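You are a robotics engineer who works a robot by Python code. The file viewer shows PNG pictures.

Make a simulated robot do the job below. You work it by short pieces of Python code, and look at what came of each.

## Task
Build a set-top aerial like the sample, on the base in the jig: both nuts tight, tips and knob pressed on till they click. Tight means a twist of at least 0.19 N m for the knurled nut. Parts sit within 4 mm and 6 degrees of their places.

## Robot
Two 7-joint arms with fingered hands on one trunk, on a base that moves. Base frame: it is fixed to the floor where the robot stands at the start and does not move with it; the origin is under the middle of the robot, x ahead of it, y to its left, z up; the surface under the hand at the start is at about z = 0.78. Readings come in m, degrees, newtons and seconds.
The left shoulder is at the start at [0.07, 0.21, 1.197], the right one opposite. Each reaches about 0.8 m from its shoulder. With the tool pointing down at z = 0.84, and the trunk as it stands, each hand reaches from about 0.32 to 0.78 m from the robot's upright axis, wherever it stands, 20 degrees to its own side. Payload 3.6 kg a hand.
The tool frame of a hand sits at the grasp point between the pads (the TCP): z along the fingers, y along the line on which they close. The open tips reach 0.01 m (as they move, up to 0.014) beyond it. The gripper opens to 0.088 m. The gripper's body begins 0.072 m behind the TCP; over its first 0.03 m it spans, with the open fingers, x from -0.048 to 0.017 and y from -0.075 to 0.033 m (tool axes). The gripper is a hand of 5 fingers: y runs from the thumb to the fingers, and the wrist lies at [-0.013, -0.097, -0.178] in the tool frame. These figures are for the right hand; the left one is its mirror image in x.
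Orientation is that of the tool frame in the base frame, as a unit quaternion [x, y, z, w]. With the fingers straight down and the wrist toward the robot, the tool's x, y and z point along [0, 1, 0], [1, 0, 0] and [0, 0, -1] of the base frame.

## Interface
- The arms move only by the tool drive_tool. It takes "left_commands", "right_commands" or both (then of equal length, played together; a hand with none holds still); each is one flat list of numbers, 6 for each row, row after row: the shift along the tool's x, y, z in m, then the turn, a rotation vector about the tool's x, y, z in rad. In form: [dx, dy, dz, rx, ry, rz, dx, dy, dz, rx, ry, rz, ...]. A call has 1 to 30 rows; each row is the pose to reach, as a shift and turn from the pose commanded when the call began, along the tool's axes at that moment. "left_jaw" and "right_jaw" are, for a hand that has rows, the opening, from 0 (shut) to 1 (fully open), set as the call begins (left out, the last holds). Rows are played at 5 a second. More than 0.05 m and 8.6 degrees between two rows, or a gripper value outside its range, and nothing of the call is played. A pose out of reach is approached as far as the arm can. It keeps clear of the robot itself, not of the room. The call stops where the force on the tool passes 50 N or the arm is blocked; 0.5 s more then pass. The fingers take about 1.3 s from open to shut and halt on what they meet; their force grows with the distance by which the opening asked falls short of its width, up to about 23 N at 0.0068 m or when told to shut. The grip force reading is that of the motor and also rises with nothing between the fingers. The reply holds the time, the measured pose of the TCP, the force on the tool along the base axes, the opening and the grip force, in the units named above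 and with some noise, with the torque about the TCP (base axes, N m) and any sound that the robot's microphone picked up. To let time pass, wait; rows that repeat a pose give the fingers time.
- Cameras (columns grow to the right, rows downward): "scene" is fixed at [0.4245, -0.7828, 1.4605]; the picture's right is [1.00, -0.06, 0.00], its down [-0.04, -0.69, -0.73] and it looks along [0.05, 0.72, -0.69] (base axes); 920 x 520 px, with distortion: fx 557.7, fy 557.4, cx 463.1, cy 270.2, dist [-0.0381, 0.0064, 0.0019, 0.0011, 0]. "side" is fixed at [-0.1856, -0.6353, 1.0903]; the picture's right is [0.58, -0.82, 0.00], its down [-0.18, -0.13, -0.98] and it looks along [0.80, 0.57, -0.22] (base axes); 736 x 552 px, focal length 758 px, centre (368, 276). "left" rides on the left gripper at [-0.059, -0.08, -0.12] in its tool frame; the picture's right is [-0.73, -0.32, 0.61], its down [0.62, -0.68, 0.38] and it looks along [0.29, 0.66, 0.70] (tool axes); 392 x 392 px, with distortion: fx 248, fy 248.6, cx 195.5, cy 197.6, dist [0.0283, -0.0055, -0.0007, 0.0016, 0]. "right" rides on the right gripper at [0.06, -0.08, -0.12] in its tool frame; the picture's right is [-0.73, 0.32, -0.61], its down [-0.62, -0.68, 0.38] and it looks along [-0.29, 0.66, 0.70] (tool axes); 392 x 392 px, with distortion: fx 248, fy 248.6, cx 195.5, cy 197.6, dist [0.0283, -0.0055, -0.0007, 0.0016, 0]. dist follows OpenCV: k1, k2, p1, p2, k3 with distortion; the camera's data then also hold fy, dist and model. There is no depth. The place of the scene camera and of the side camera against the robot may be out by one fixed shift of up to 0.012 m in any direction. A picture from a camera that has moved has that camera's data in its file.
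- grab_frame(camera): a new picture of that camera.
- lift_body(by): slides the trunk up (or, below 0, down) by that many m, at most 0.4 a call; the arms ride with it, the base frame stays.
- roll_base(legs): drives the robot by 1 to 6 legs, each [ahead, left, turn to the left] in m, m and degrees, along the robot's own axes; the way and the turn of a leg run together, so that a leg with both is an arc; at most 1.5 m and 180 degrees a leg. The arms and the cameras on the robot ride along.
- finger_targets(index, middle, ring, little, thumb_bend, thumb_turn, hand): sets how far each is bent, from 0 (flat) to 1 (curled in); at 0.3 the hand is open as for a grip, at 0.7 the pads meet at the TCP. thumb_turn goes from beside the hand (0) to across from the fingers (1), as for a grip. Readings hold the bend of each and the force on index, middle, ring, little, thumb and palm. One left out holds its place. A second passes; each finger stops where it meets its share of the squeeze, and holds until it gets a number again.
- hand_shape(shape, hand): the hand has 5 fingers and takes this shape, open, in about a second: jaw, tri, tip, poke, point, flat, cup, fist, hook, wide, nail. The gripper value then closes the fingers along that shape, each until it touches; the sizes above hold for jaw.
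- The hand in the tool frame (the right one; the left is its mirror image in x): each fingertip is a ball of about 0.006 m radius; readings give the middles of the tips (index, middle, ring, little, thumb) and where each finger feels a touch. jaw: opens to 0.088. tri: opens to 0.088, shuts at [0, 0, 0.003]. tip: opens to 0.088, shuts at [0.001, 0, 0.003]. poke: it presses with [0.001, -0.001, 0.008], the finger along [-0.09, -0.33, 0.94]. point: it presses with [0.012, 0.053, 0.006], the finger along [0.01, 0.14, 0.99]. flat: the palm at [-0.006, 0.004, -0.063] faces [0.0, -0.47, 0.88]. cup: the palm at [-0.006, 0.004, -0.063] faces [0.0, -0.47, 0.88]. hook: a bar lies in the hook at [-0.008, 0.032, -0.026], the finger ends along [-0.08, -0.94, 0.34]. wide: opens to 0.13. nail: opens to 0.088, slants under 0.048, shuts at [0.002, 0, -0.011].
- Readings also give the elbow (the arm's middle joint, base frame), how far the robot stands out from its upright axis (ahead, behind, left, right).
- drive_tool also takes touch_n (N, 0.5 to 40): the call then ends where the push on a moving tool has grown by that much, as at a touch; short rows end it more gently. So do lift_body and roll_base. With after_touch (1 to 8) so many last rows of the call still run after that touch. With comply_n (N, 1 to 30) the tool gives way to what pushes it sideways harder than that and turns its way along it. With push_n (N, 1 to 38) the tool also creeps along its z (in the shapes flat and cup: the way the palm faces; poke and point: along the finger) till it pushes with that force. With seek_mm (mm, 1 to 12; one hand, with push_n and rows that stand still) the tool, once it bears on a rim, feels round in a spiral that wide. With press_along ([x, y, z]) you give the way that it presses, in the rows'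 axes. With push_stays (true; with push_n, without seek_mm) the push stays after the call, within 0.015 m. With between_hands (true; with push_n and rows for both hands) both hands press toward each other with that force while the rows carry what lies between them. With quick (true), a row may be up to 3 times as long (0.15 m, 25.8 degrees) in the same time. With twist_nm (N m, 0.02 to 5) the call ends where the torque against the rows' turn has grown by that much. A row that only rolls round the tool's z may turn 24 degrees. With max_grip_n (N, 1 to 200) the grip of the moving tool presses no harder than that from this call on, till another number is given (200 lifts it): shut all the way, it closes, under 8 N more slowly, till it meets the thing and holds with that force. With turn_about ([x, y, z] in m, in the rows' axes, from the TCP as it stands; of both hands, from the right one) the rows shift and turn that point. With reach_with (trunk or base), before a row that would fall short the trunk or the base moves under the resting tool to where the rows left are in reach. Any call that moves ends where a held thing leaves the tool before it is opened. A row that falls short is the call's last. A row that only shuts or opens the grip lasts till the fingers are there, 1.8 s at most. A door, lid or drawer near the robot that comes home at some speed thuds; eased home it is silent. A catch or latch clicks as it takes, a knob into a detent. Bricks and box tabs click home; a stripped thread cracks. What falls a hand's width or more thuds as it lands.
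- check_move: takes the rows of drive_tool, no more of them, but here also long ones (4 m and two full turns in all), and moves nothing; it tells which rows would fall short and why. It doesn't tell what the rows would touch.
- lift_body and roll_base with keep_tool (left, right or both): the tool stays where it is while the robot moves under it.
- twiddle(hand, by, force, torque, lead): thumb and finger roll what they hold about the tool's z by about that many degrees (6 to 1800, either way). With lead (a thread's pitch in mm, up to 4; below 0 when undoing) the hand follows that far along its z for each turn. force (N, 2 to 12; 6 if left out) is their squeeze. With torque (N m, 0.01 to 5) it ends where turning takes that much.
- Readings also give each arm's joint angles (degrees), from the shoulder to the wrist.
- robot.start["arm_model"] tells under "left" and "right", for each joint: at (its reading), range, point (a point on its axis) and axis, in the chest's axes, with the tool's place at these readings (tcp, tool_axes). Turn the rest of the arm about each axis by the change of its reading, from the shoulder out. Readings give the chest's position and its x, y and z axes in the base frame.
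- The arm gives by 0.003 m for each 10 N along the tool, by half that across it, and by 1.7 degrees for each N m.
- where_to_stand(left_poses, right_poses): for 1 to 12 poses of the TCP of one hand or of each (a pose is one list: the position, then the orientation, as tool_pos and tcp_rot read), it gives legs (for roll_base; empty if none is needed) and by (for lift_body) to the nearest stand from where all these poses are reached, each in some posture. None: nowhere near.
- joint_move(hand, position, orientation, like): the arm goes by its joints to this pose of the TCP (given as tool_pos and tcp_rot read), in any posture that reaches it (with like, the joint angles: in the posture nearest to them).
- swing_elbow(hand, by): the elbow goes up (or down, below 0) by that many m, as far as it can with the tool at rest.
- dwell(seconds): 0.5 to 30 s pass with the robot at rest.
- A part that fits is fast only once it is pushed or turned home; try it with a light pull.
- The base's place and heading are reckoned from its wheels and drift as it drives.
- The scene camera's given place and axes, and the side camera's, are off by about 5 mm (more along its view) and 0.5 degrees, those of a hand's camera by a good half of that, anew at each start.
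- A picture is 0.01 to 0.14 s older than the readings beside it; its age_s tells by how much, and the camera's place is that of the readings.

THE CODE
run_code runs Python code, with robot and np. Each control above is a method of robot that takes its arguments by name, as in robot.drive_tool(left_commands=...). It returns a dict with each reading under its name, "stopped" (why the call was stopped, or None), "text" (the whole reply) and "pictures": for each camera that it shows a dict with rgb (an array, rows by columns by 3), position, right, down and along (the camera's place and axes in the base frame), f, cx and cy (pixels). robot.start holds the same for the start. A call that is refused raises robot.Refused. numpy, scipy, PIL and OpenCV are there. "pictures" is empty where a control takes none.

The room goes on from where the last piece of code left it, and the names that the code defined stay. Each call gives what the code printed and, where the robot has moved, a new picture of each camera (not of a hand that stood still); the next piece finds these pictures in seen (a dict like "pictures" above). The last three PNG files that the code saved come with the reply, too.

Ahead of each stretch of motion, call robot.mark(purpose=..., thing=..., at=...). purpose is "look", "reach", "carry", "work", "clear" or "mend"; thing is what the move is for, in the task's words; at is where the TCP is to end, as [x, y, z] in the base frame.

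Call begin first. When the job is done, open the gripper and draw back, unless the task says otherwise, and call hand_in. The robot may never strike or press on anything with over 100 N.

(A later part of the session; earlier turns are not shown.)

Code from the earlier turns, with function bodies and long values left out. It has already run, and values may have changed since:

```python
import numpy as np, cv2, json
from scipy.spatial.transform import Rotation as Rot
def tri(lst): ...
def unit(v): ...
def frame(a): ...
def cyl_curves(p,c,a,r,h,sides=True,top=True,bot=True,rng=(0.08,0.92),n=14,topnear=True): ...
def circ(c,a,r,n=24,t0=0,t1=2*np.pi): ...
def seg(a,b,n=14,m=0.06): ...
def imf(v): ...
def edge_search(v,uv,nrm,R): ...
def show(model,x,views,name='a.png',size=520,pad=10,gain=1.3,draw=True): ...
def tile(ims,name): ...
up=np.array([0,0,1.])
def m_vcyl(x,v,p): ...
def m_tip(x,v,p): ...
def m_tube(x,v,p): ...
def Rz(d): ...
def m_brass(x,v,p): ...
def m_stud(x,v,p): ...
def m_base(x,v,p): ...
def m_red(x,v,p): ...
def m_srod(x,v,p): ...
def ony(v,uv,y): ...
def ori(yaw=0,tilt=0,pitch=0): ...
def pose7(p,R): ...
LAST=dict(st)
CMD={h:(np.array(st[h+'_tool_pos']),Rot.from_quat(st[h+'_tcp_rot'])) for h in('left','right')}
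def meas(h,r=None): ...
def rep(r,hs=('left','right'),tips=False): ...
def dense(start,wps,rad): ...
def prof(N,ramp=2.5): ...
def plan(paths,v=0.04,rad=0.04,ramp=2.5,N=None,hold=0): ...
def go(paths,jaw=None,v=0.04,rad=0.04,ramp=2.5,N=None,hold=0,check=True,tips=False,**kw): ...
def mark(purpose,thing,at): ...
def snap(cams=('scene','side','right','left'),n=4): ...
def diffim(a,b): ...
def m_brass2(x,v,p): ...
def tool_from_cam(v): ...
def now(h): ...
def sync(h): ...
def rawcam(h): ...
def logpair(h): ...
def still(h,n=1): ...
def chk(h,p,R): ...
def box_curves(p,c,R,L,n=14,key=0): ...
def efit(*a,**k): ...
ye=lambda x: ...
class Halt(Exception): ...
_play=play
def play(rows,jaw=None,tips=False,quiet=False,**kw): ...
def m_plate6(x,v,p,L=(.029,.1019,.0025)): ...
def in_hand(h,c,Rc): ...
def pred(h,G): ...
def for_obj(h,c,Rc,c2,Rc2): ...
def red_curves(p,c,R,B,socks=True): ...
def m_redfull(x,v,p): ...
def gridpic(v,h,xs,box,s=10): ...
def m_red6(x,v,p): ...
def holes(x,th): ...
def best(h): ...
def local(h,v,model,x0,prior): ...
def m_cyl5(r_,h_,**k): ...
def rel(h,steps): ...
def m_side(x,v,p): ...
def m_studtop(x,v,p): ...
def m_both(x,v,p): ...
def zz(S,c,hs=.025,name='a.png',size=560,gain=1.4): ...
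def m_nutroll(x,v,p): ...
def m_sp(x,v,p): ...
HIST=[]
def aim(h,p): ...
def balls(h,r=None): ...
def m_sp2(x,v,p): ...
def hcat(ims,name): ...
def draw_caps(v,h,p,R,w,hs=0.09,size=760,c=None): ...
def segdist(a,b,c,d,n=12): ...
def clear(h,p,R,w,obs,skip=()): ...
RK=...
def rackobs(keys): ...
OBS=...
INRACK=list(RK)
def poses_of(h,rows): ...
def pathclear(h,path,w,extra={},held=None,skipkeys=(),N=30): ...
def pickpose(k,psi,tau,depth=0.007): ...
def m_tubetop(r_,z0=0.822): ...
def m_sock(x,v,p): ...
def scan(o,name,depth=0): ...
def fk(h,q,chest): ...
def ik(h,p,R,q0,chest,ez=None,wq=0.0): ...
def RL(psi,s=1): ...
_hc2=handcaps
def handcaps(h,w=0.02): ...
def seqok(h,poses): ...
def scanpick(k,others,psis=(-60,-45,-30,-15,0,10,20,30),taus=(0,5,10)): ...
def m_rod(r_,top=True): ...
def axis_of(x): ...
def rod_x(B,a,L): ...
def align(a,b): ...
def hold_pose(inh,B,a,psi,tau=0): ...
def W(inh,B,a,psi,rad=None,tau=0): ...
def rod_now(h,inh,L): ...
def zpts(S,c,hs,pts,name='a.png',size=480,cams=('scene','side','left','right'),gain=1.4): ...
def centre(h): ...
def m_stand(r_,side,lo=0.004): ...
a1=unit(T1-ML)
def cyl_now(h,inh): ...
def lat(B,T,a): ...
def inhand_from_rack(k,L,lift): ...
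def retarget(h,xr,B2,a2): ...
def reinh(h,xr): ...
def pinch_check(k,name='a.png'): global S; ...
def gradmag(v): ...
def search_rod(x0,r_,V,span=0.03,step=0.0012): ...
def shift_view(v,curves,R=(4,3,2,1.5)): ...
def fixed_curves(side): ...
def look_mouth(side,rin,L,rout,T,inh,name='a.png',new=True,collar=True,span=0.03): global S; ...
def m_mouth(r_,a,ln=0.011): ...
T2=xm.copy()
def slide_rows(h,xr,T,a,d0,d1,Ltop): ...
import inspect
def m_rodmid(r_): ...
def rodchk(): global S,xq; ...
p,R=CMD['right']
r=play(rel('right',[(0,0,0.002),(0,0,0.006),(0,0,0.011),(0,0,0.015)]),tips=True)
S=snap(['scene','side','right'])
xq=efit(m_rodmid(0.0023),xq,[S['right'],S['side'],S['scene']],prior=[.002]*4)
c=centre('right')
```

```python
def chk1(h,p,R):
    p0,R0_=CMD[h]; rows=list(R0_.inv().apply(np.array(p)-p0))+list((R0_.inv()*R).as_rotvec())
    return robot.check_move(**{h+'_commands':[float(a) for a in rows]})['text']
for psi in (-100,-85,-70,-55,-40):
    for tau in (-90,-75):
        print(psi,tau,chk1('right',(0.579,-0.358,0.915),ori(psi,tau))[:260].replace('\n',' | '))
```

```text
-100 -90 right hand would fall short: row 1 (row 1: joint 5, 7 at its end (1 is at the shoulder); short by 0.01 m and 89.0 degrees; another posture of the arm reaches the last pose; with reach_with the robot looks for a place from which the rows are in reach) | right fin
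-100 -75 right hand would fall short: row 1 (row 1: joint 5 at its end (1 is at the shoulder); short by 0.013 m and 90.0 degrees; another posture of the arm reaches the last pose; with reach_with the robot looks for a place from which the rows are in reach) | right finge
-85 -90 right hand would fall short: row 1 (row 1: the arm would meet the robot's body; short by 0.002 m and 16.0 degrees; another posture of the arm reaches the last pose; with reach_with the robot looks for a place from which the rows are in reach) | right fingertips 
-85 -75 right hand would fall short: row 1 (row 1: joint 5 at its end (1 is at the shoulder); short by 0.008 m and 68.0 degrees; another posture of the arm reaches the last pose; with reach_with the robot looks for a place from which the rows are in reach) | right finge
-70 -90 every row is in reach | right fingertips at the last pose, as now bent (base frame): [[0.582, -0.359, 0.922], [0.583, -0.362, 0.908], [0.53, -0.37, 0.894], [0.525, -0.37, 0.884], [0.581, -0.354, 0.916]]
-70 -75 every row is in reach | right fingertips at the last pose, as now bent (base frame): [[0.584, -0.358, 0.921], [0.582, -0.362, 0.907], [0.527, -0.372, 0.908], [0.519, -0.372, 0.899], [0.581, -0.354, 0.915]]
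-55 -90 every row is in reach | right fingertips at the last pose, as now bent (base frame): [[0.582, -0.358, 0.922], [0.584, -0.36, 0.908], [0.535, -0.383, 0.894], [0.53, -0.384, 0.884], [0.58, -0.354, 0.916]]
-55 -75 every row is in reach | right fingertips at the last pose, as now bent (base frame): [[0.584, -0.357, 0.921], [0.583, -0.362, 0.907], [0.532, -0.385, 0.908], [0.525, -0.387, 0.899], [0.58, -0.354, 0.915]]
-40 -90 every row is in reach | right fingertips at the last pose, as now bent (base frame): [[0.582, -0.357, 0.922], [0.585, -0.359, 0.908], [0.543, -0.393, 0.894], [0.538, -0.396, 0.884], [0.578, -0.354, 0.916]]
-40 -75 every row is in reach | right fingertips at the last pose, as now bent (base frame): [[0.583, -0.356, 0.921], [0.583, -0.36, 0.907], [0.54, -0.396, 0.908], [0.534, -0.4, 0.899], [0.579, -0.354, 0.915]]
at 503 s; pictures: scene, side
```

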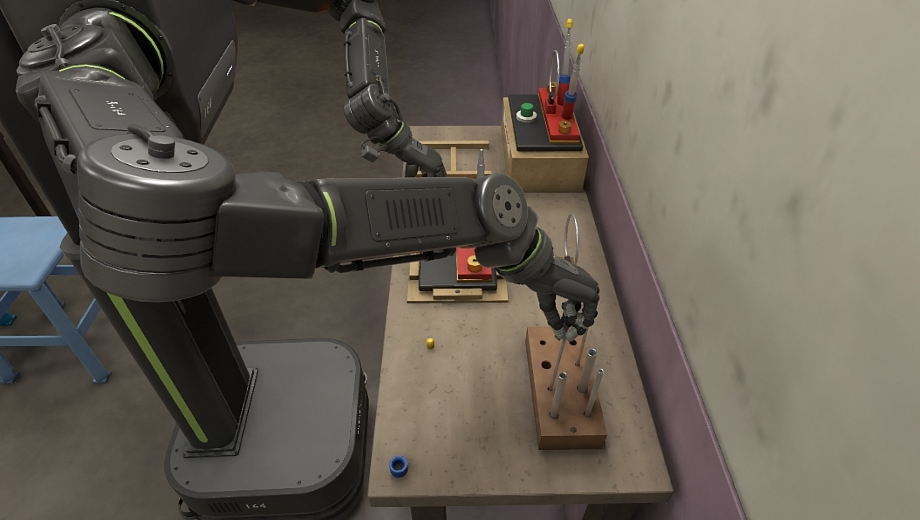

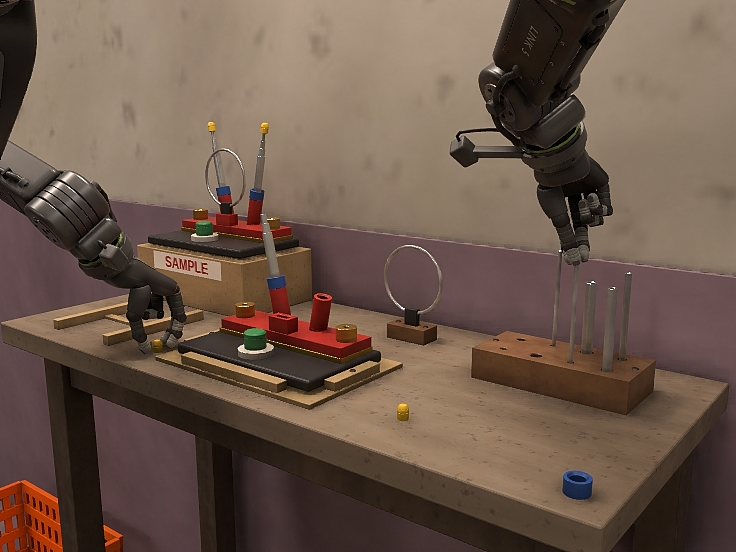

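```python
chest=np.array(LAST['chest position']); q0=np.array(LAST['right_joint angles'])
def sidepose(k,psi,tau,depth=0.0125):
    R=ori(psi,tau); return np.array(RK[k][:3])-[0,0,depth]-R.apply([0,0,0.003]),R
RK['4b']=(0.5805,-0.3565,0.927,0.0023)
for k,others in (('4b',['1b','2b','3b','4a']),('4a',['1b','2b','3b','4b'])):
  for psi in (-100,-90,-80,-70,-60,-45,-20):
    out=[]
    for tau in (-90,-80,-70):
        p,R=sidepose(k,psi,tau); c=clear('right',p,R,0.016,rackobs(others)); out.append((round(c[0]*1000,1),c[1],c[2]))
    p,R=sidepose(k,psi,-85)
    sol=[ik('right',p,R,qq,chest) for qq in (q0,[40,30,-30,90,0,-30,0],[40,30,-30,90,-100,-30,-100])]
    print(k,psi,out)
    for s in sol: print('      ',s[0].round(0),round(s[1],4),s[2].round(2),round(s[3]))
```

```text
4b -100 [(np.float64(10.4), 7, '2b'), (np.float64(11.5), 7, '2b'), (np.float64(12.6), 7, '2b')]
       [  96.   39. -147.   98. -164.   81.   51.] 0.0249 [ 0.32 -0.39  1.2 ] 0
       [  6.  -6.   9.  95. -78. -40. 156.] 0.0 [ 0.13 -0.18  0.9 ] 16
       [  21.   41.  -47.   94.  -45.  -81. -172.] 0.005 [ 0.18 -0.39  0.97] 0
4b -90 [(np.float64(6.6), 7, '2b'), (np.float64(7.6), 7, '2b'), (np.float64(8.6), 7, '2b')]
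       [  97.   39. -147.   99. -164.   81.   49.] 0.0215 [ 0.32 -0.39  1.2 ] 0
       [  3.  -3.  12.  98. -64. -29. 146.] 0.0 [ 0.11 -0.2   0.89] 20
       [  21.   48.  -50.   98.  -41.  -76. -172.] 0.0 [ 0.17 -0.42  1.  ] 0
4b -80 [(np.float64(2.2), 7, '2b'), (np.float64(3.6), 7, '2b'), (np.float64(5.2), 7, '2b')]
       [  11.  -20.   37.  100. -156.   15. -139.] 0.0 [ 0.15 -0.12  0.91] 3
       [  1.  -1.  16. 100. -37. -18. 122.] 0.0 [ 0.11 -0.21  0.89] 22
       [  20.   54.  -52.  100.  -42.  -65. -167.] 0.0 [ 0.16 -0.44  1.02] 5
4b -70 [(np.float64(-3.0), 7, '2b'), (np.float64(-0.8), 7, '2b'), (np.float64(1.8), 7, '2b')]
       [  42.   64.  -82.   99.  -42.  -62. -150.] 0.0 [ 0.18 -0.47  1.08] 19
       [ -1.   7.  15.  99.  -6. -15. 100.] 0.0 [ 0.09 -0.25  0.89] 30
       [  27.   62.  -63.   99.  -45.  -57. -156.] 0.0 [ 0.16 -0.47  1.05] 16
4b -60 [(np.float64(-8.6), 7, '2b'), (np.float64(-4.5), 7, '2b'), (np.float64(-0.4), 7, '2b')]
       [  47.   67.  -89.   96.  -52.  -52. -139.] 0.0 [ 0.18 -0.48  1.1 ] 29
       [ -2.  18.  11.  96.  27. -12.  78.] 0.0 [ 0.09 -0.31  0.91] 41
       [  18.   63.  -51.   96.  -55.  -41. -150.] 0.0 [ 0.14 -0.47  1.05] 22
4b -45 [(np.float64(-8.2), 11, '2b'), (np.float64(-6.7), 11, '2b'), (np.float64(-5.0), 11, '2b')]
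       [  45.   69.  -85.   89.  -79.  -37. -115.] 0.0 [ 0.17 -0.49  1.1 ] 44
       [  1.  22.  16.  89.  88. -25.  20.] 0.0 [ 0.1  -0.33  0.92] 45
       [  18.   65.  -49.   89.  -88.  -25. -118.] 0.0 [ 0.13 -0.48  1.06] 54
4b -20 [(np.float64(-8.2), 13, '2b'), (np.float64(-10.5), 10, '2b'), (np.float64(-9.7), 10, '2b')]
       [  58.   63. -100.   65. -133.  -46.  -60.] 0.0 [ 0.2  -0.47  1.11] 31
       [ 14.  37.   2.  65. 125. -49.  -6.] 0.0 [ 0.16 -0.4   0.97] 32
       [  60.   63. -103.   65. -130.  -47.  -61.] 0.0 [ 0.21 -0.47  1.11] 34
4a -100 [(np.float64(-2.2), 2, '4b'), (np.float64(-2.1), 2, '4b'), (np.float64(-1.5), 2, '4b')]
       [  93.   29. -147.   88. -160.   81.   53.] 0.0217 [ 0.35 -0.34  1.19] 0
       [ 13.  -7.   5.  85. -84. -44. 161.] 0.0 [ 0.17 -0.18  0.91] 11
       [  29.   33.  -52.   84.  -45.  -81. -172.] 0.0058 [ 0.22 -0.36  0.97] 0
4a -90 [(np.float64(-5.5), 2, '4b'), (np.float64(-5.3), 8, '4b'), (np.float64(-5.2), 8, '4b')]
       [  93.   30. -147.   91. -164.   81.   52.] 0.0164 [ 0.34 -0.35  1.19] 0
       [ 10.  -6.   9.  90. -74. -31. 152.] 0.0 [ 0.15 -0.18  0.9 ] 17
       [  32.   41.  -59.   90.  -39.  -77. -172.] 0.0 [ 0.21 -0.39  1.  ] 0
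4a -80 [(np.float64(-10.1), 21, '4b'), (np.float64(-10.4), 8, '4b'), (np.float64(-10.0), 8, '4b')]
       [  17.  -23.   36.   93. -164.   10. -137.] 0.0 [ 0.18 -0.11  0.93] 0
       [  8.  -3.  12.  93. -52. -20. 133.] 0.0 [ 0.14 -0.2   0.9 ] 20
       [  33.   48.  -63.   93.  -39.  -68. -167.] 0.0 [ 0.2  -0.42  1.02] 5
4a -70 [(np.float64(-8.9), 11, '4b'), (np.float64(-9.3), 11, '4b'), (np.float64(-9.7), 11, '4b')]
       [  12.  -12.   28.   93. -152.   17. -137.] 0.0 [ 0.16 -0.16  0.91] 11
       [  6.   3.  12.  93. -19. -15. 108.] 0.0 [ 0.13 -0.23  0.9 ] 26
       [  25.   50.  -53.   93.  -45.  -52. -167.] 0.0 [ 0.18 -0.43  1.01] 5
4a -60 [(np.float64(-7.7), 14, '4b'), (np.float64(-6.8), 14, '4b'), (np.float64(-8.4), 13, '4b')]
       [  40.   58.  -75.   91.  -49.  -47. -149.] 0.0 [ 0.19 -0.46  1.06] 23
       [  6.  12.  10.  91.  20. -13.  77.] 0.0 [ 0.13 -0.28  0.9 ] 35
       [  34.   57.  -66.   91.  -50.  -44. -153.] 0.0 [ 0.18 -0.45  1.05] 19
4a -45 [(np.float64(-6.3), 12, '4b'), (np.float64(-8.0), 12, '4b'), (np.float64(-7.2), 9, '4b')]
       [  46.   61.  -81.   84.  -73.  -33. -123.] 0.0 [ 0.2  -0.46  1.08] 48
       [  8.  20.   9.  84.  81. -21.  24.] 0.0 [ 0.14 -0.32  0.92] 43
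       [  22.   55.  -46.   84.  -83.  -19. -130.] 0.0 [ 0.16 -0.45  1.03] 42
4a -20 [(np.float64(-15.4), 16, '2b'), (np.float64(-12.2), 5, '4b'), (np.float64(-10.2), 5, '4b')]
       [  61.   56. -101.   60. -131.  -43.  -60.] 0.0 [ 0.24 -0.45  1.1 ] 33
       [ 22.  29.   4.  60. 113. -50.  -4.] 0.0 [ 0.2  -0.36  0.96] 31
       [  63.   56. -105.   60. -128.  -44.  -61.] 0.0 [ 0.24 -0.45  1.1 ] 36
at 503 s; pictures: none, as the robot has not moved
```

```python
L4=0.138
T3=T2+a1*0.012
inhS=(np.array([-(L4-0.012),0,0.003]),np.array([1.,0,0]))
def WS(inh,B,a,psi,rad=None): return W(inh,B,a,psi,rad,tau=-90)
p,R=CMD['right']
for psi in (-75,-80,-85,-90):
    pg,Rg=sidepose('4b',psi,-88,0.012); zg=Rg.apply([0,0,1])
    path=[(p+[-0.003,0,0.02],R),((0.545,-0.36,0.965),ori(-35,-50)),(pg-zg*0.04+[0,0,0.012],ori(psi+8,-85)),(pg,Rg)]
    print(psi,clear('right',pg,Rg,0.014,rackobs(['1b','2b','3b','4a'])),seqok('right',path)[1][:200])
    for ps2 in (-60,-45,-30,-15,0):
        path2=path+[(pg+[0,0,0.045],Rg),WS(inhS,(0.53,-0.2,0.96),up,(psi+ps2)/2),WS(inhS,T3+a1*0.01,a1,ps2),WS(inhS,T3-a1*0.112,a1,ps2)]
        print('     ',ps2,seqok('right',path2)[1][:200])
```

```text
-75 (np.float64(0.0009549780535522707), 7, '2b') every row is in reach
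      -60 right hand would fall short: row 6, 7, 8 (row 6: the arm would meet the robot's body; short by 0.205 m and 9.0 degrees; another posture of the arm reaches the last pose; with reach_with the robot look
      -45 right hand would fall short: row 6, 7, 8 (row 6: the arm would meet the robot's body; short by 0.202 m and 18.0 degrees; another posture of the arm reaches the last pose; with reach_with the robot loo
      -30 right hand would fall short: row 6, 7, 8 (row 6: the arm would meet the robot's body; short by 0.154 m and 19.0 degrees; another posture of the arm reaches the last pose; with reach_with the robot loo
      -15 every row is in reach
      0 every row is in reach
-80 (np.float64(0.0034262085825127004), 7, '2b') right hand would fall short: row 4 (row 4: the arm would meet the robot's body; short by 0.016 m and 3.0 degrees; another posture of the arm reaches the last pose; with reach_with the robot looks for 
      -60 right hand would fall short: row 4, 5, 6, 7, 8 (row 4: the arm would meet the robot's body; short by 0.016 m and 3.0 degrees; another posture of the arm reaches the last pose; with reach_with the robo
      -45 right hand would fall short: row 4, 5, 6, 7, 8 (row 4: the arm would meet the robot's body; short by 0.016 m and 3.0 degrees; another posture of the arm reaches the last pose; with reach_with the robo
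      -30 right hand would fall short: row 4, 5, 6, 7, 8 (row 4: the arm would meet the robot's body; short by 0.016 m and 3.0 degrees; another posture of the arm reaches the last pose; with reach_with the robo
      -15 right hand would fall short: row 4, 5, 6 (row 4: the arm would meet the robot's body; short by 0.016 m and 3.0 degrees; another posture of the arm reaches the last pose; with reach_with the robot look
      0 right hand would fall short: row 4, 5, 6 (row 4: the arm would meet the robot's body; short by 0.016 m and 3.0 degrees; another posture of the arm reaches the last pose; with reach_with the robot look
-85 (np.float64(0.005720667867338067), 7, '2b') right hand would fall short: row 4 (row 4: the arm would meet the robot's body; short by 0.041 m and 11.0 degrees; another posture of the arm reaches the last pose; with reach_with the robot looks for
      -60 right hand would fall short: row 4, 5, 6, 7, 8 (row 4: the arm would meet the robot's body; short by 0.041 m and 11.0 degrees; another posture of the arm reaches the last pose; with reach_with the rob
      -45 right hand would fall short: row 4, 5, 6, 7, 8 (row 4: the arm would meet the robot's body; short by 0.041 m and 11.0 degrees; another posture of the arm reaches the last pose; with reach_with the rob
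      -30 right hand would fall short: row 4, 5, 6, 7, 8 (row 4: the arm would meet the robot's body; short by 0.041 m and 11.0 degrees; another posture of the arm reaches the last pose; with reach_with the rob
      -15 right hand would fall short: row 4, 5, 6 (row 4: the arm would meet the robot's body; short by 0.041 m and 11.0 degrees; another posture of the arm reaches the last pose; with reach_with the robot loo
      0 right hand would fall short: row 4, 5, 6 (row 4: the arm would meet the robot's body; short by 0.041 m and 11.0 degrees; another posture of the arm reaches the last pose; with reach_with the robot loo
-90 (np.float64(0.007791888695278959), 7, '2b') right hand would fall short: row 3, 4 (row 3: the arm would meet the robot's body; short by 0.008 m and 13.0 degrees; another posture of the arm reaches the last pose; with reach_with the robot looks 
      -60 right hand would fall short: row 3, 4, 5, 6, 7, 8 (row 3: the arm would meet the robot's body; short by 0.008 m and 13.0 degrees; another posture of the arm reaches the last pose; with reach_with the 
      -45 right hand would fall short: row 3, 4, 5, 6, 7, 8 (row 3: the arm would meet the robot's body; short by 0.008 m and 13.0 degrees; another posture of the arm reaches the last pose; with reach_with the 
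      -30 right hand would fall short: row 3, 4, 5, 6, 7, 8 (row 3: the arm would meet the robot's body; short by 0.008 m and 13.0 degrees; another posture of the arm reaches the last pose; with reach_with the 
      -15 right hand would fall short: row 3, 4, 5, 6, 7 (row 3: the arm would meet the robot's body; short by 0.008 m and 13.0 degrees; another posture of the arm reaches the last pose; with reach_with the rob
      0 right hand would fall short: row 3, 4, 5, 6 (row 3: the arm would meet the robot's body; short by 0.008 m and 13.0 degrees; another posture of the arm reaches the last pose; with reach_with the robot
at 503 s; pictures: scene, side
```

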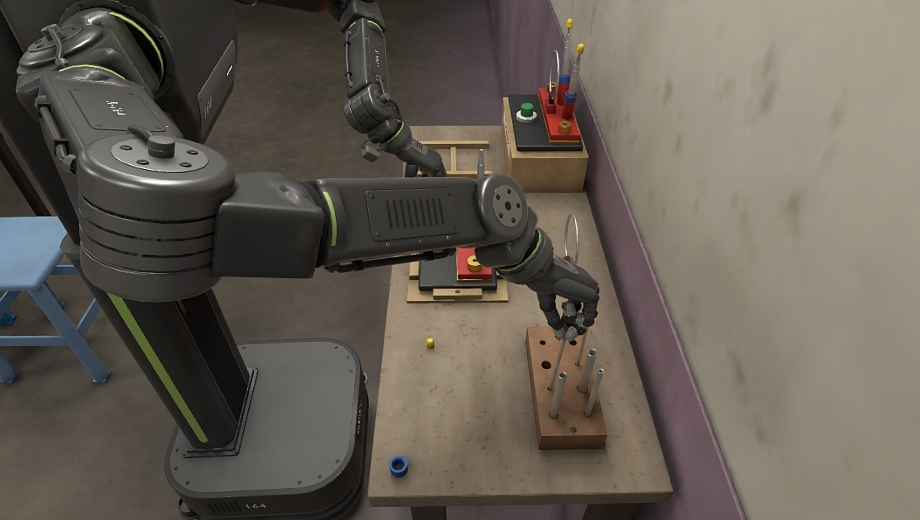

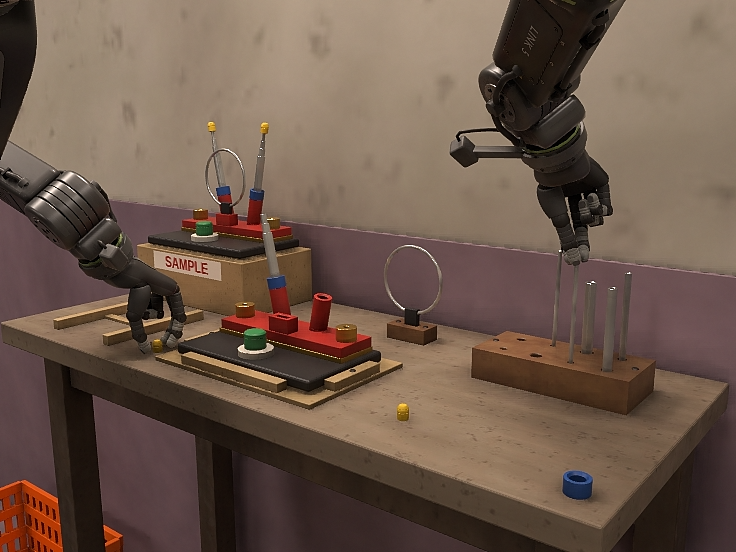

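```python
p,R=CMD['right']
pg,Rg=sidepose('4b',-75,-85,0.0118); zg=Rg.apply([0,0,1])
pre=pg-zg*0.016+[0,0.002,0.003]
path=[(p+[-0.002,0,0.016],R,0.012),((0.555,-0.355,0.962),ori(-30,-45),0.1),(pre-zg*0.012+[0,0.002,0.012],ori(-68,-82),0.03),(pre,Rg)]
pathclear('right',path,0.016)
rows=plan({'right':path},v=0.043)['right']; print(len(rows))
c=robot.check_move(right_commands=[float(x) for x in rows.ravel()]); print(c['text'][:300])
print(np.degrees(np.linalg.norm(np.diff(rows[:,3:],axis=0),axis=1)).round(1))
for j,(pp,RR) in enumerate(poses_of('right',rows)):
    if j%3==0: print(j,pp,[ (round(x[0]*1000,1),)+x[1:] for x in [clear('right',pp,RR,0.016,rackobs(INRACK))]])
```

```text
clear mm [(np.float64(6.7), 0, '4b', 0), (np.float64(10.0), 7, '2b', 29)]
21
every row is in reach
right fingertips at the last pose, as now bent (base frame): [[0.566, -0.36, 0.926], [0.566, -0.364, 0.912], [0.511, -0.368, 0.903], [0.505, -0.368, 0.894], [0.564, -0.356, 0.92]]
[4.  7.3 7.3 7.3 7.3 7.3 7.3 7.3 7.3 7.3 7.3 7.3 7.3 7.3 7.3 7.3 7.3 7.2 4.4 1.5]
0 [ 0.579  -0.3559  0.9402] [(np.float64(7.8), 0, '4b')]
3 [ 0.5722 -0.3557  0.9515] [(np.float64(15.5), 0, '4b')]
6 [ 0.5653 -0.3554  0.9557] [(np.float64(17.8), 6, '4b')]
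9 [ 0.5585 -0.3552  0.9595] [(np.float64(21.1), 6, '4b')]
12 [ 0.5541 -0.3563  0.955 ] [(np.float64(20.0), 6, '4b')]
15 [ 0.5522 -0.3585  0.9434] [(np.float64(17.4), 6, '4b')]
18 [ 0.5548 -0.3601  0.9285] [(np.float64(15.7), 0, '4b')]
at 503 s; pictures: scene, side
```

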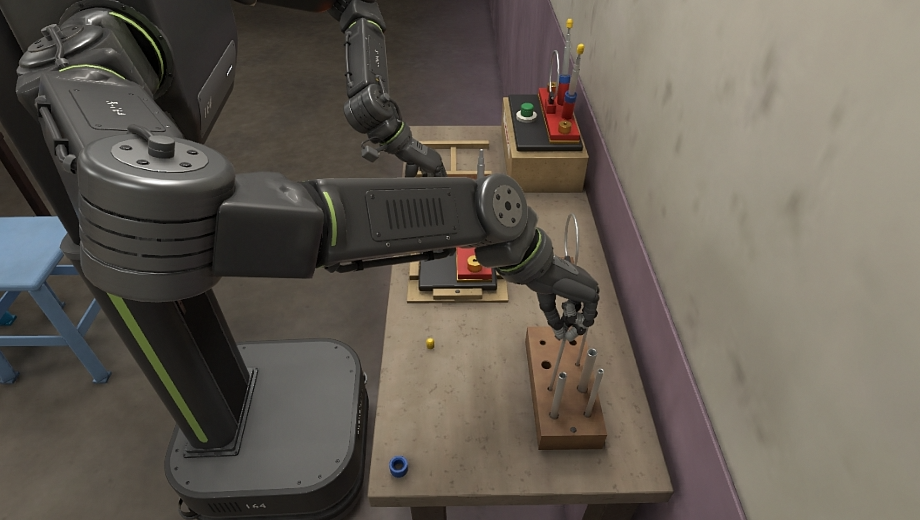

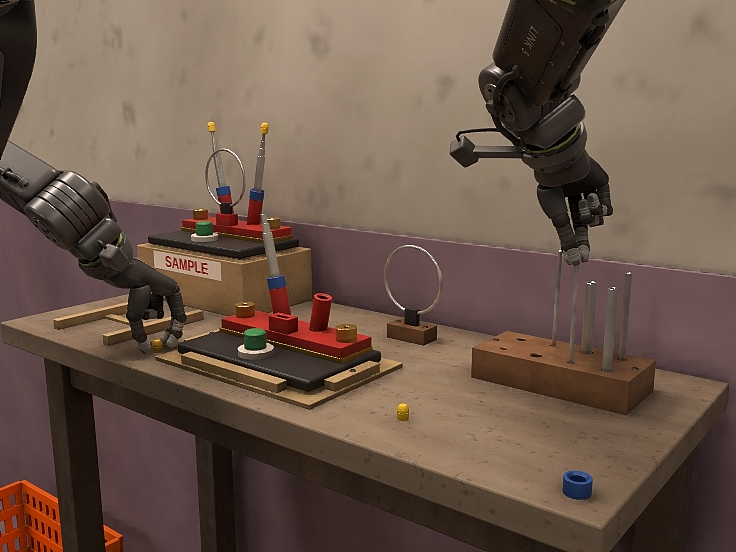

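```python
path=[(p+[-0.003,0,0.02],R,0.012),((0.548,-0.353,0.968),ori(-30,-45),0.1),(pre-zg*0.018+[0,0.003,0.014],ori(-66,-82),0.03),(pre,Rg)]
rows=plan({'right':path},v=0.038)['right']; rows=np.vstack([np.zeros((1,6)),rows]); print(len(rows))
c=robot.check_move(right_commands=[float(x) for x in rows.ravel()]); print(c['text'][:100])
assert 'every row' in c['text']
mark('mend','thinnest rod of the left whip',pre)
r=play({'right':rows},jaw={'right':0.016},tips=True); print(r['right_elbow'])
S=snap(['scene','side','right']); HIST.append(S)
xq=efit(m_rodmid(0.0023),xq,[S['right'],S['side'],S['scene']],prior=[.002]*4); print(xq)
p,R=best('right'); T=p+R.apply(np.array(LAST['right_fingertips'])[[0,1,4]])
zpts(S,(0.575,-0.358,0.915),0.035,lambda v,p:m_rodmid(0.0023)(xq,v,p)+[T,np.array([[xq[0],xq[1],0.927]])],cams=('scene','side','right'),size=620)
```

```text
25
every row is in reach
right fingertips at the last pose, as now bent (base frame): [[0.566, -0.36, 0
t 511.1 stopped: None
   right joints allow a turn about the tool's z of [0.0, -110.0]
  right [ 0.5621 -0.3603  0.9216] err mm [-0.1 -0.9  1.7] deg [0.16 0.09 0.13] F [0.7, 0.2, -0.5] T [0.02, -0.01, -0.03] open 0.0144 grip 0.1 [0.1, 0.0, 0.0, 0.0, 0.0, 0.0]
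    tips [[0.0078, 0.0143, 0.0031], [-0.0073, 0.0135, 0.0047], [-0.0209, -0.006, -0.0468], [-0.03, -0.0072, -0.0524], [-0.0001, -0.0149, 0.0025]] joints [2.2, -9.4, 27.7, 104.3, -163.3, 17.4, -118.7]
[0.1095, -0.1747, 0.8941]
[ 0.5807 -0.3553  0.5768 -0.3574]
at 511 s; pictures: scene, right, side, a.png
```

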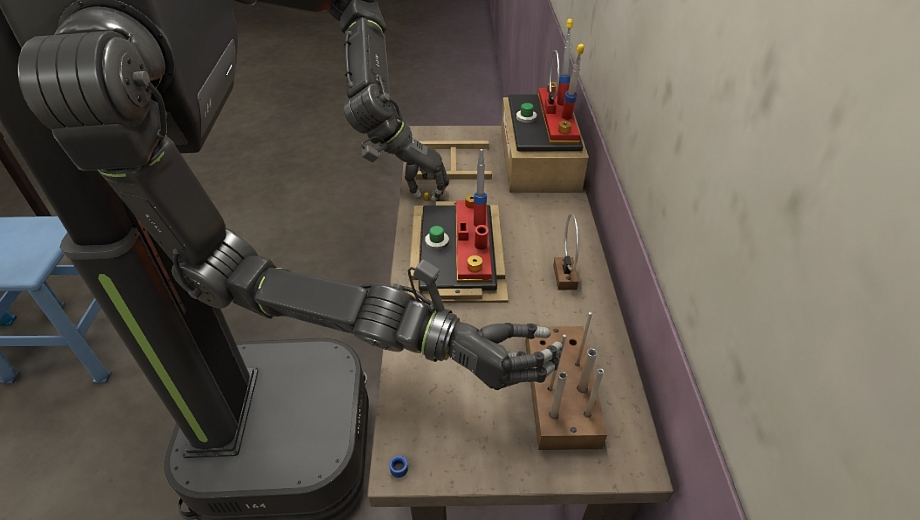

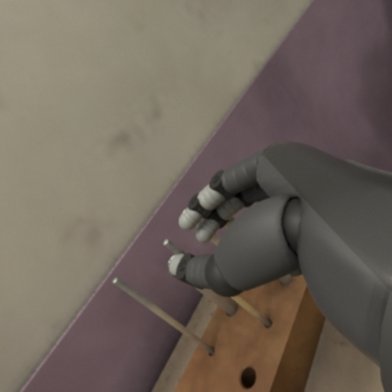

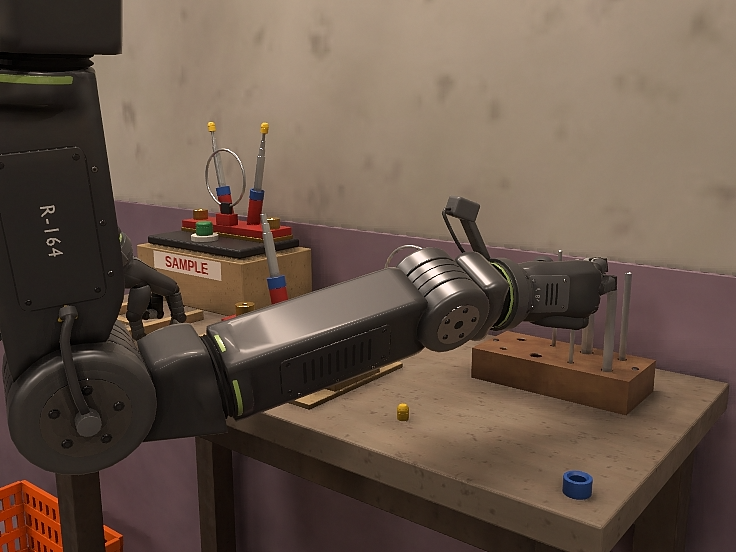

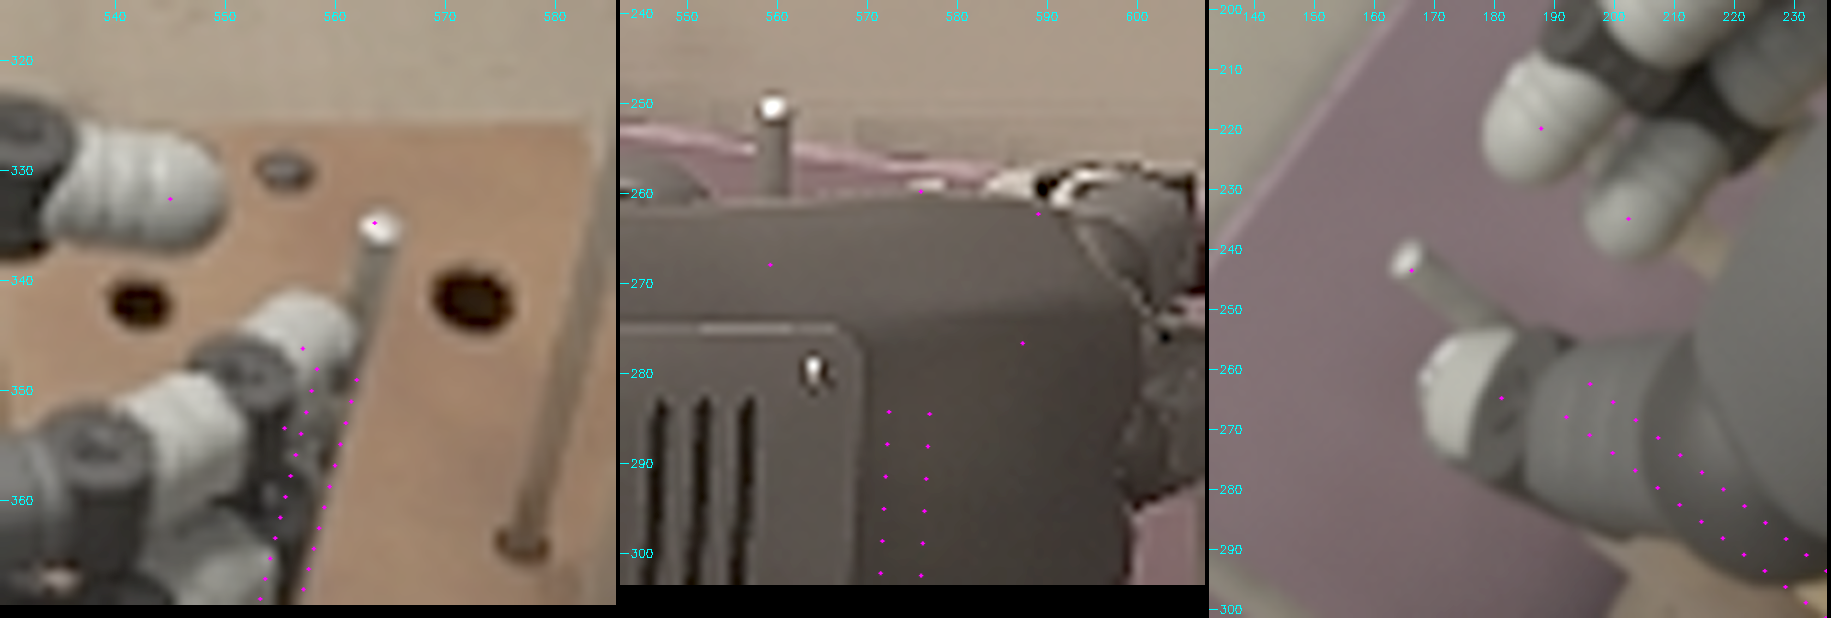

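```python
c=centre('right'); p,R=CMD['right']
goal=np.array([0.5807,-0.3557,0.9155]); d=goal-c; print(c,d)
# account for the usual overshoot of about 1 mm in the direction of travel
tg=p+d-unit(d)*0.0005
print(seqok('right',[(tg,R),(tg+[0,0,0.045],R)]))
pathclear('right',[(tg,R)],0.0144)
mark('reach','thinnest rod of the left whip',tg)
r=go({'right':[(tg,R)]},v=0.006,tips=True)
def sidechk(top):
    global S
    S=snap(['scene','side','right']); HIST.append(S)
    p,R=best('right'); T=p+R.apply(np.array(LAST['right_fingertips'])[[0,1,4]])
    print('centre',centre('right'),'rod top in tool',(R.inv().apply(np.array(top)-p)*1000).round(1))
    zpts(S,centre('right'),0.03,lambda v,p:[T,np.array([top])],cams=('scene','right'),size=800)
sidechk((0.5813,-0.3555,0.927))
```

```text
[ 0.5646 -0.3591  0.9207] [ 0.0161  0.0034 -0.0052]
(False, "right hand would fall short: row 2 (row 2: the arm would meet the robot's body; short by 0.021 m and 0.0 degrees; another posture of the arm reaches the last pose; with reach_with the robot looks for a place from which the rows are in reach)")
clear mm [(np.float64(1.9), 7, '2b', 29), (np.float64(3.8), 0, '4b', 21)]
t 512.5 stopped: None
   right joints allow a turn about the tool's z of [0.0, -110.0]
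  right [ 0.5766 -0.3564  0.9139] err mm [-1.2 -0.3 -0.9] deg [0.16 0.09 0.13] F [0.1, -0.3, 0.4] T [-0.01, 0.0, 0.03] open 0.0144 grip 0.1 [0.0, 0.0, 0.0, 0.1, 0.0, 0.1]
    tips [[0.0078, 0.0143, 0.0031], [-0.0073, 0.0135, 0.0047], [-0.0209, -0.006, -0.0468], [-0.03, -0.0072, -0.0524], [-0.0001, -0.0149, 0.0025]] joints [4.5, -9.5, 27.5, 100.7, -164.1, 15.8, -119.1]
centre [ 0.5793 -0.3547  0.914 ] rod top in tool [13.2  0.7  3.8]
at 512 s; pictures: scene, right, side, a.png
```

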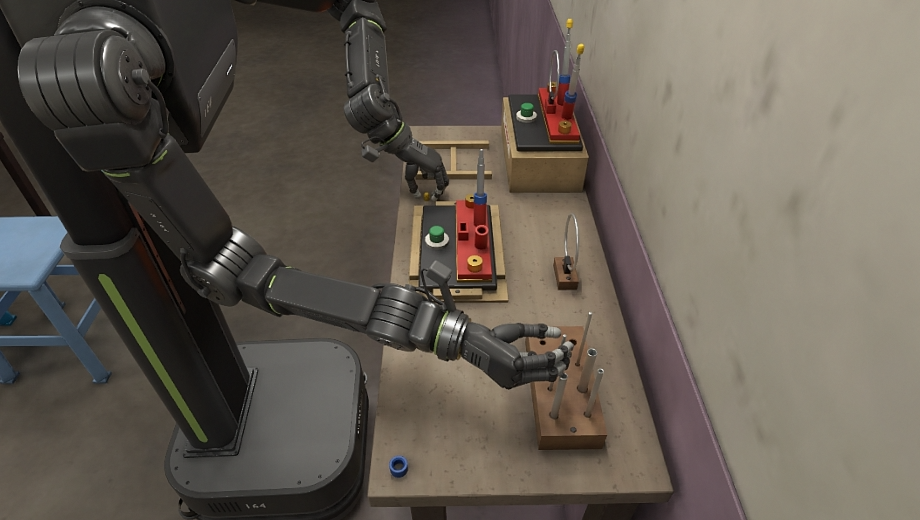

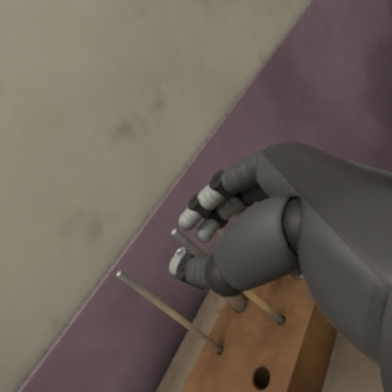

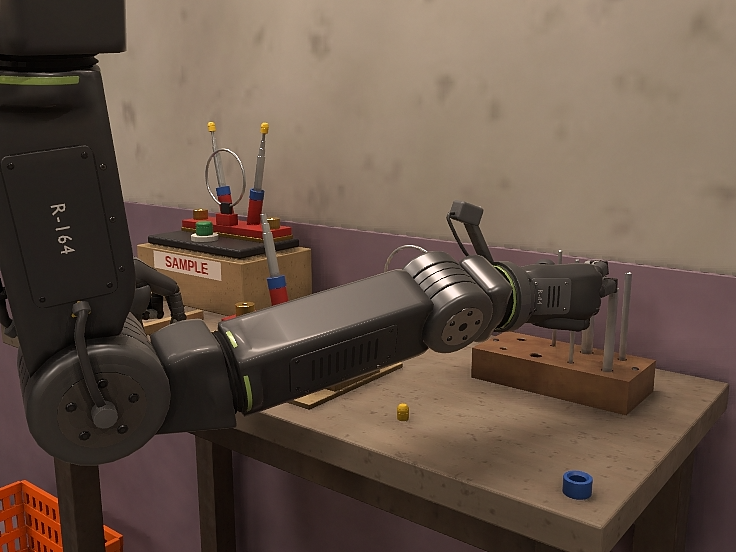

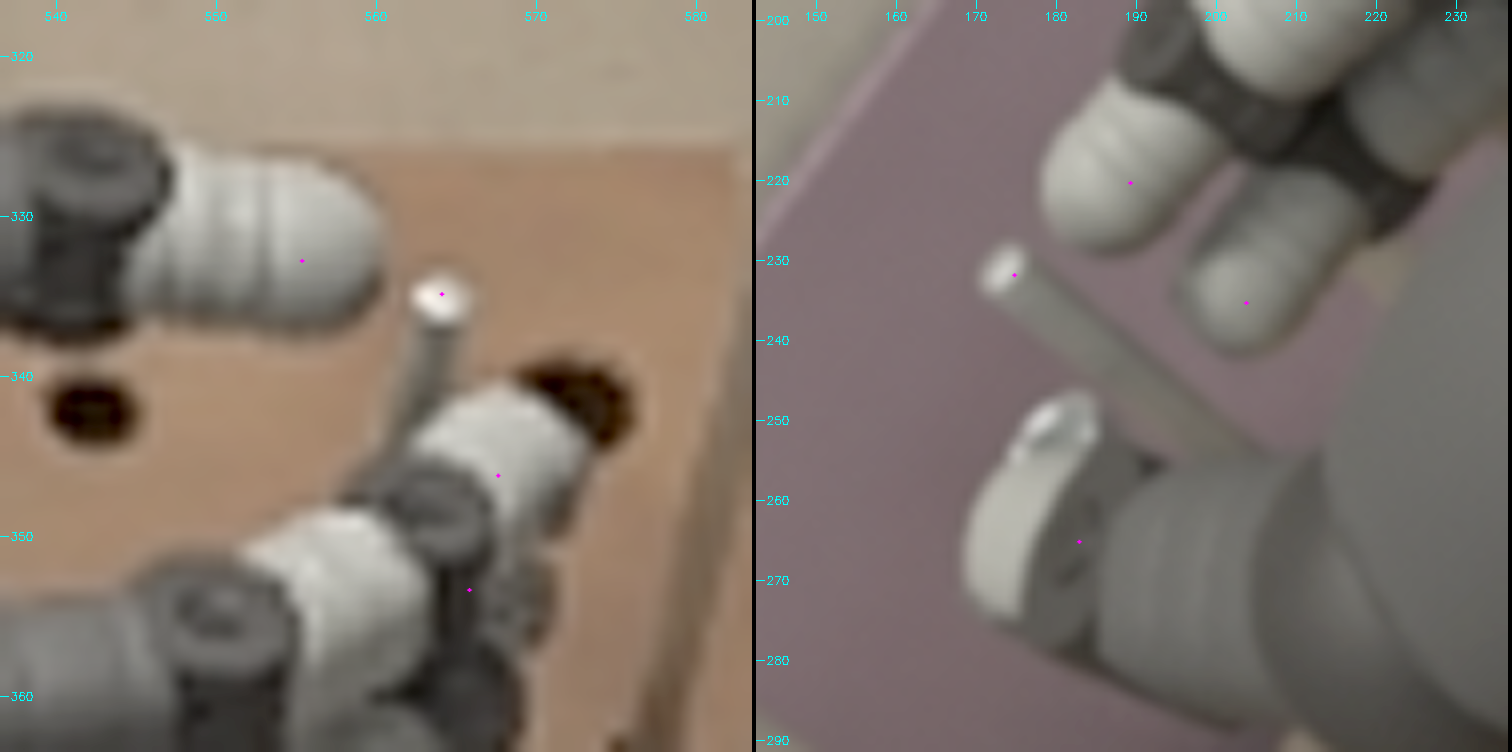

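```python
p,R=CMD['right']; c=centre('right'); rodp=p+R.apply([0,0,0.0035])
def about(pt,yaw,dz,base=None):
    p,R=base or CMD['right']; Q=Rot.from_euler('z',yaw,degrees=True); return (np.array(pt)+Q.apply(p-pt)+[0,0,dz],Q*R)
for y1,y2 in ((5,15),(8,25),(10,35)):
    path=[about(rodp,y1,0.015)+(0.01,),about(rodp,y2,0.045)]
    rows=plan({'right':path},N=9)['right']
    print(y1,y2,robot.check_move(right_commands=[float(x) for x in rows.ravel()])['text'].split('\n')[0][:200])
    pathclear('right',path,0.005,skipkeys=('4b',))
    for ps2 in (-30,-15,0):
        path2=path+[WS(inhS,(0.54,-0.22,0.95),up,(-75+y2+ps2)/2),WS(inhS,T3+a1*0.01,a1,ps2),WS(inhS,T3-a1*0.112,a1,ps2)]
        print('     ',ps2,seqok('right',[q[:2] for q in path2])[1][:200])
```

```text
5 15 every row is in reach
clear mm [(np.float64(5.5), 7, '2b', 0)]
      -30 right hand would fall short: row 4, 5 (row 4: the arm would meet the robot's body; short by 0.15 m and 11.0 degrees; another posture of the arm reaches the last pose; with reach_with the robot looks f
      -15 every row is in reach
      0 every row is in reach
8 25 every row is in reach
clear mm [(np.float64(5.5), 7, '2b', 0)]
      -30 right hand would fall short: row 4, 5 (row 4: the arm would meet the robot's body; short by 0.124 m and 7.0 degrees; another posture of the arm reaches the last pose; with reach_with the robot looks f
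      -15 every row is in reach
      0 every row is in reach
10 35 every row is in reach
clear mm [(np.float64(5.3), 8, '2b', 2)]
      -30 every row is in reach
      -15 every row is in reach
      0 every row is in reach
at 512 s; pictures: scene, side
```

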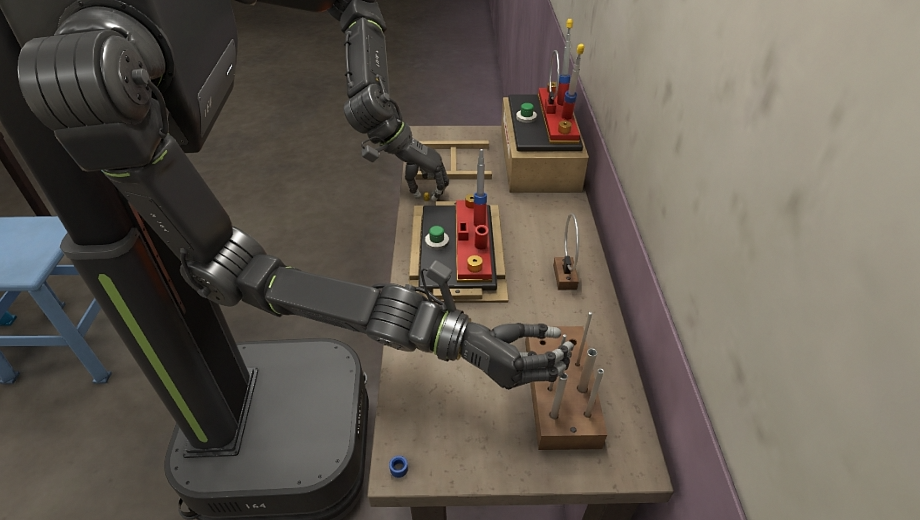

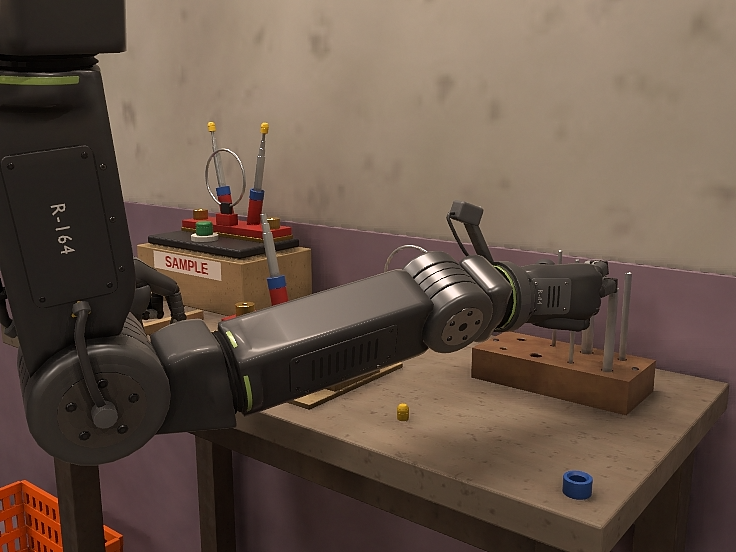

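```python
rows=np.zeros((4,6)); rows[:,2]=0.0008
r=play({'right':rows},jaw={'right':0.0},tips=True,max_grip_n=4.5)
sidechk((0.5813,-0.3555,0.927))
```

```text
t 514.1 stopped: None
   left_mean force [0.18, -0.07, -0.11]
   right_mean force [-0.91, -0.19, 0.83]
   right_touch [[0.0068, -0.0013, 0.0054], [-0.0072, -0.0003, 0.0052], None, None, [0.0, -0.0057, 0.005]]
   right joints allow a turn about the tool's z of [0.0, -110.0]
  right [ 0.5771 -0.3564  0.9135] err mm [-1.5 -0.5 -1.2] deg [0.16 0.09 0.13] F [-0.9, -0.6, 0.1] T [0.0, 0.0, 0.0] open 0.0 grip 4.4 [4.7, 2.6, 0.0, 0.0, 7.3, 0.0]
    tips [[0.0071, 0.0032, 0.0038], [-0.0074, 0.0042, 0.004], [-0.0211, -0.006, -0.0509], [-0.0299, -0.0071, -0.0564], [0.0002, -0.0095, 0.0043]] joints [4.7, -9.5, 27.5, 100.5, -164.2, 15.7, -119.1]
centre [ 0.58   -0.3522  0.9135] rod top in tool [13.5  0.6  3.3]
at 514 s; pictures: scene, right, side, a.png
```

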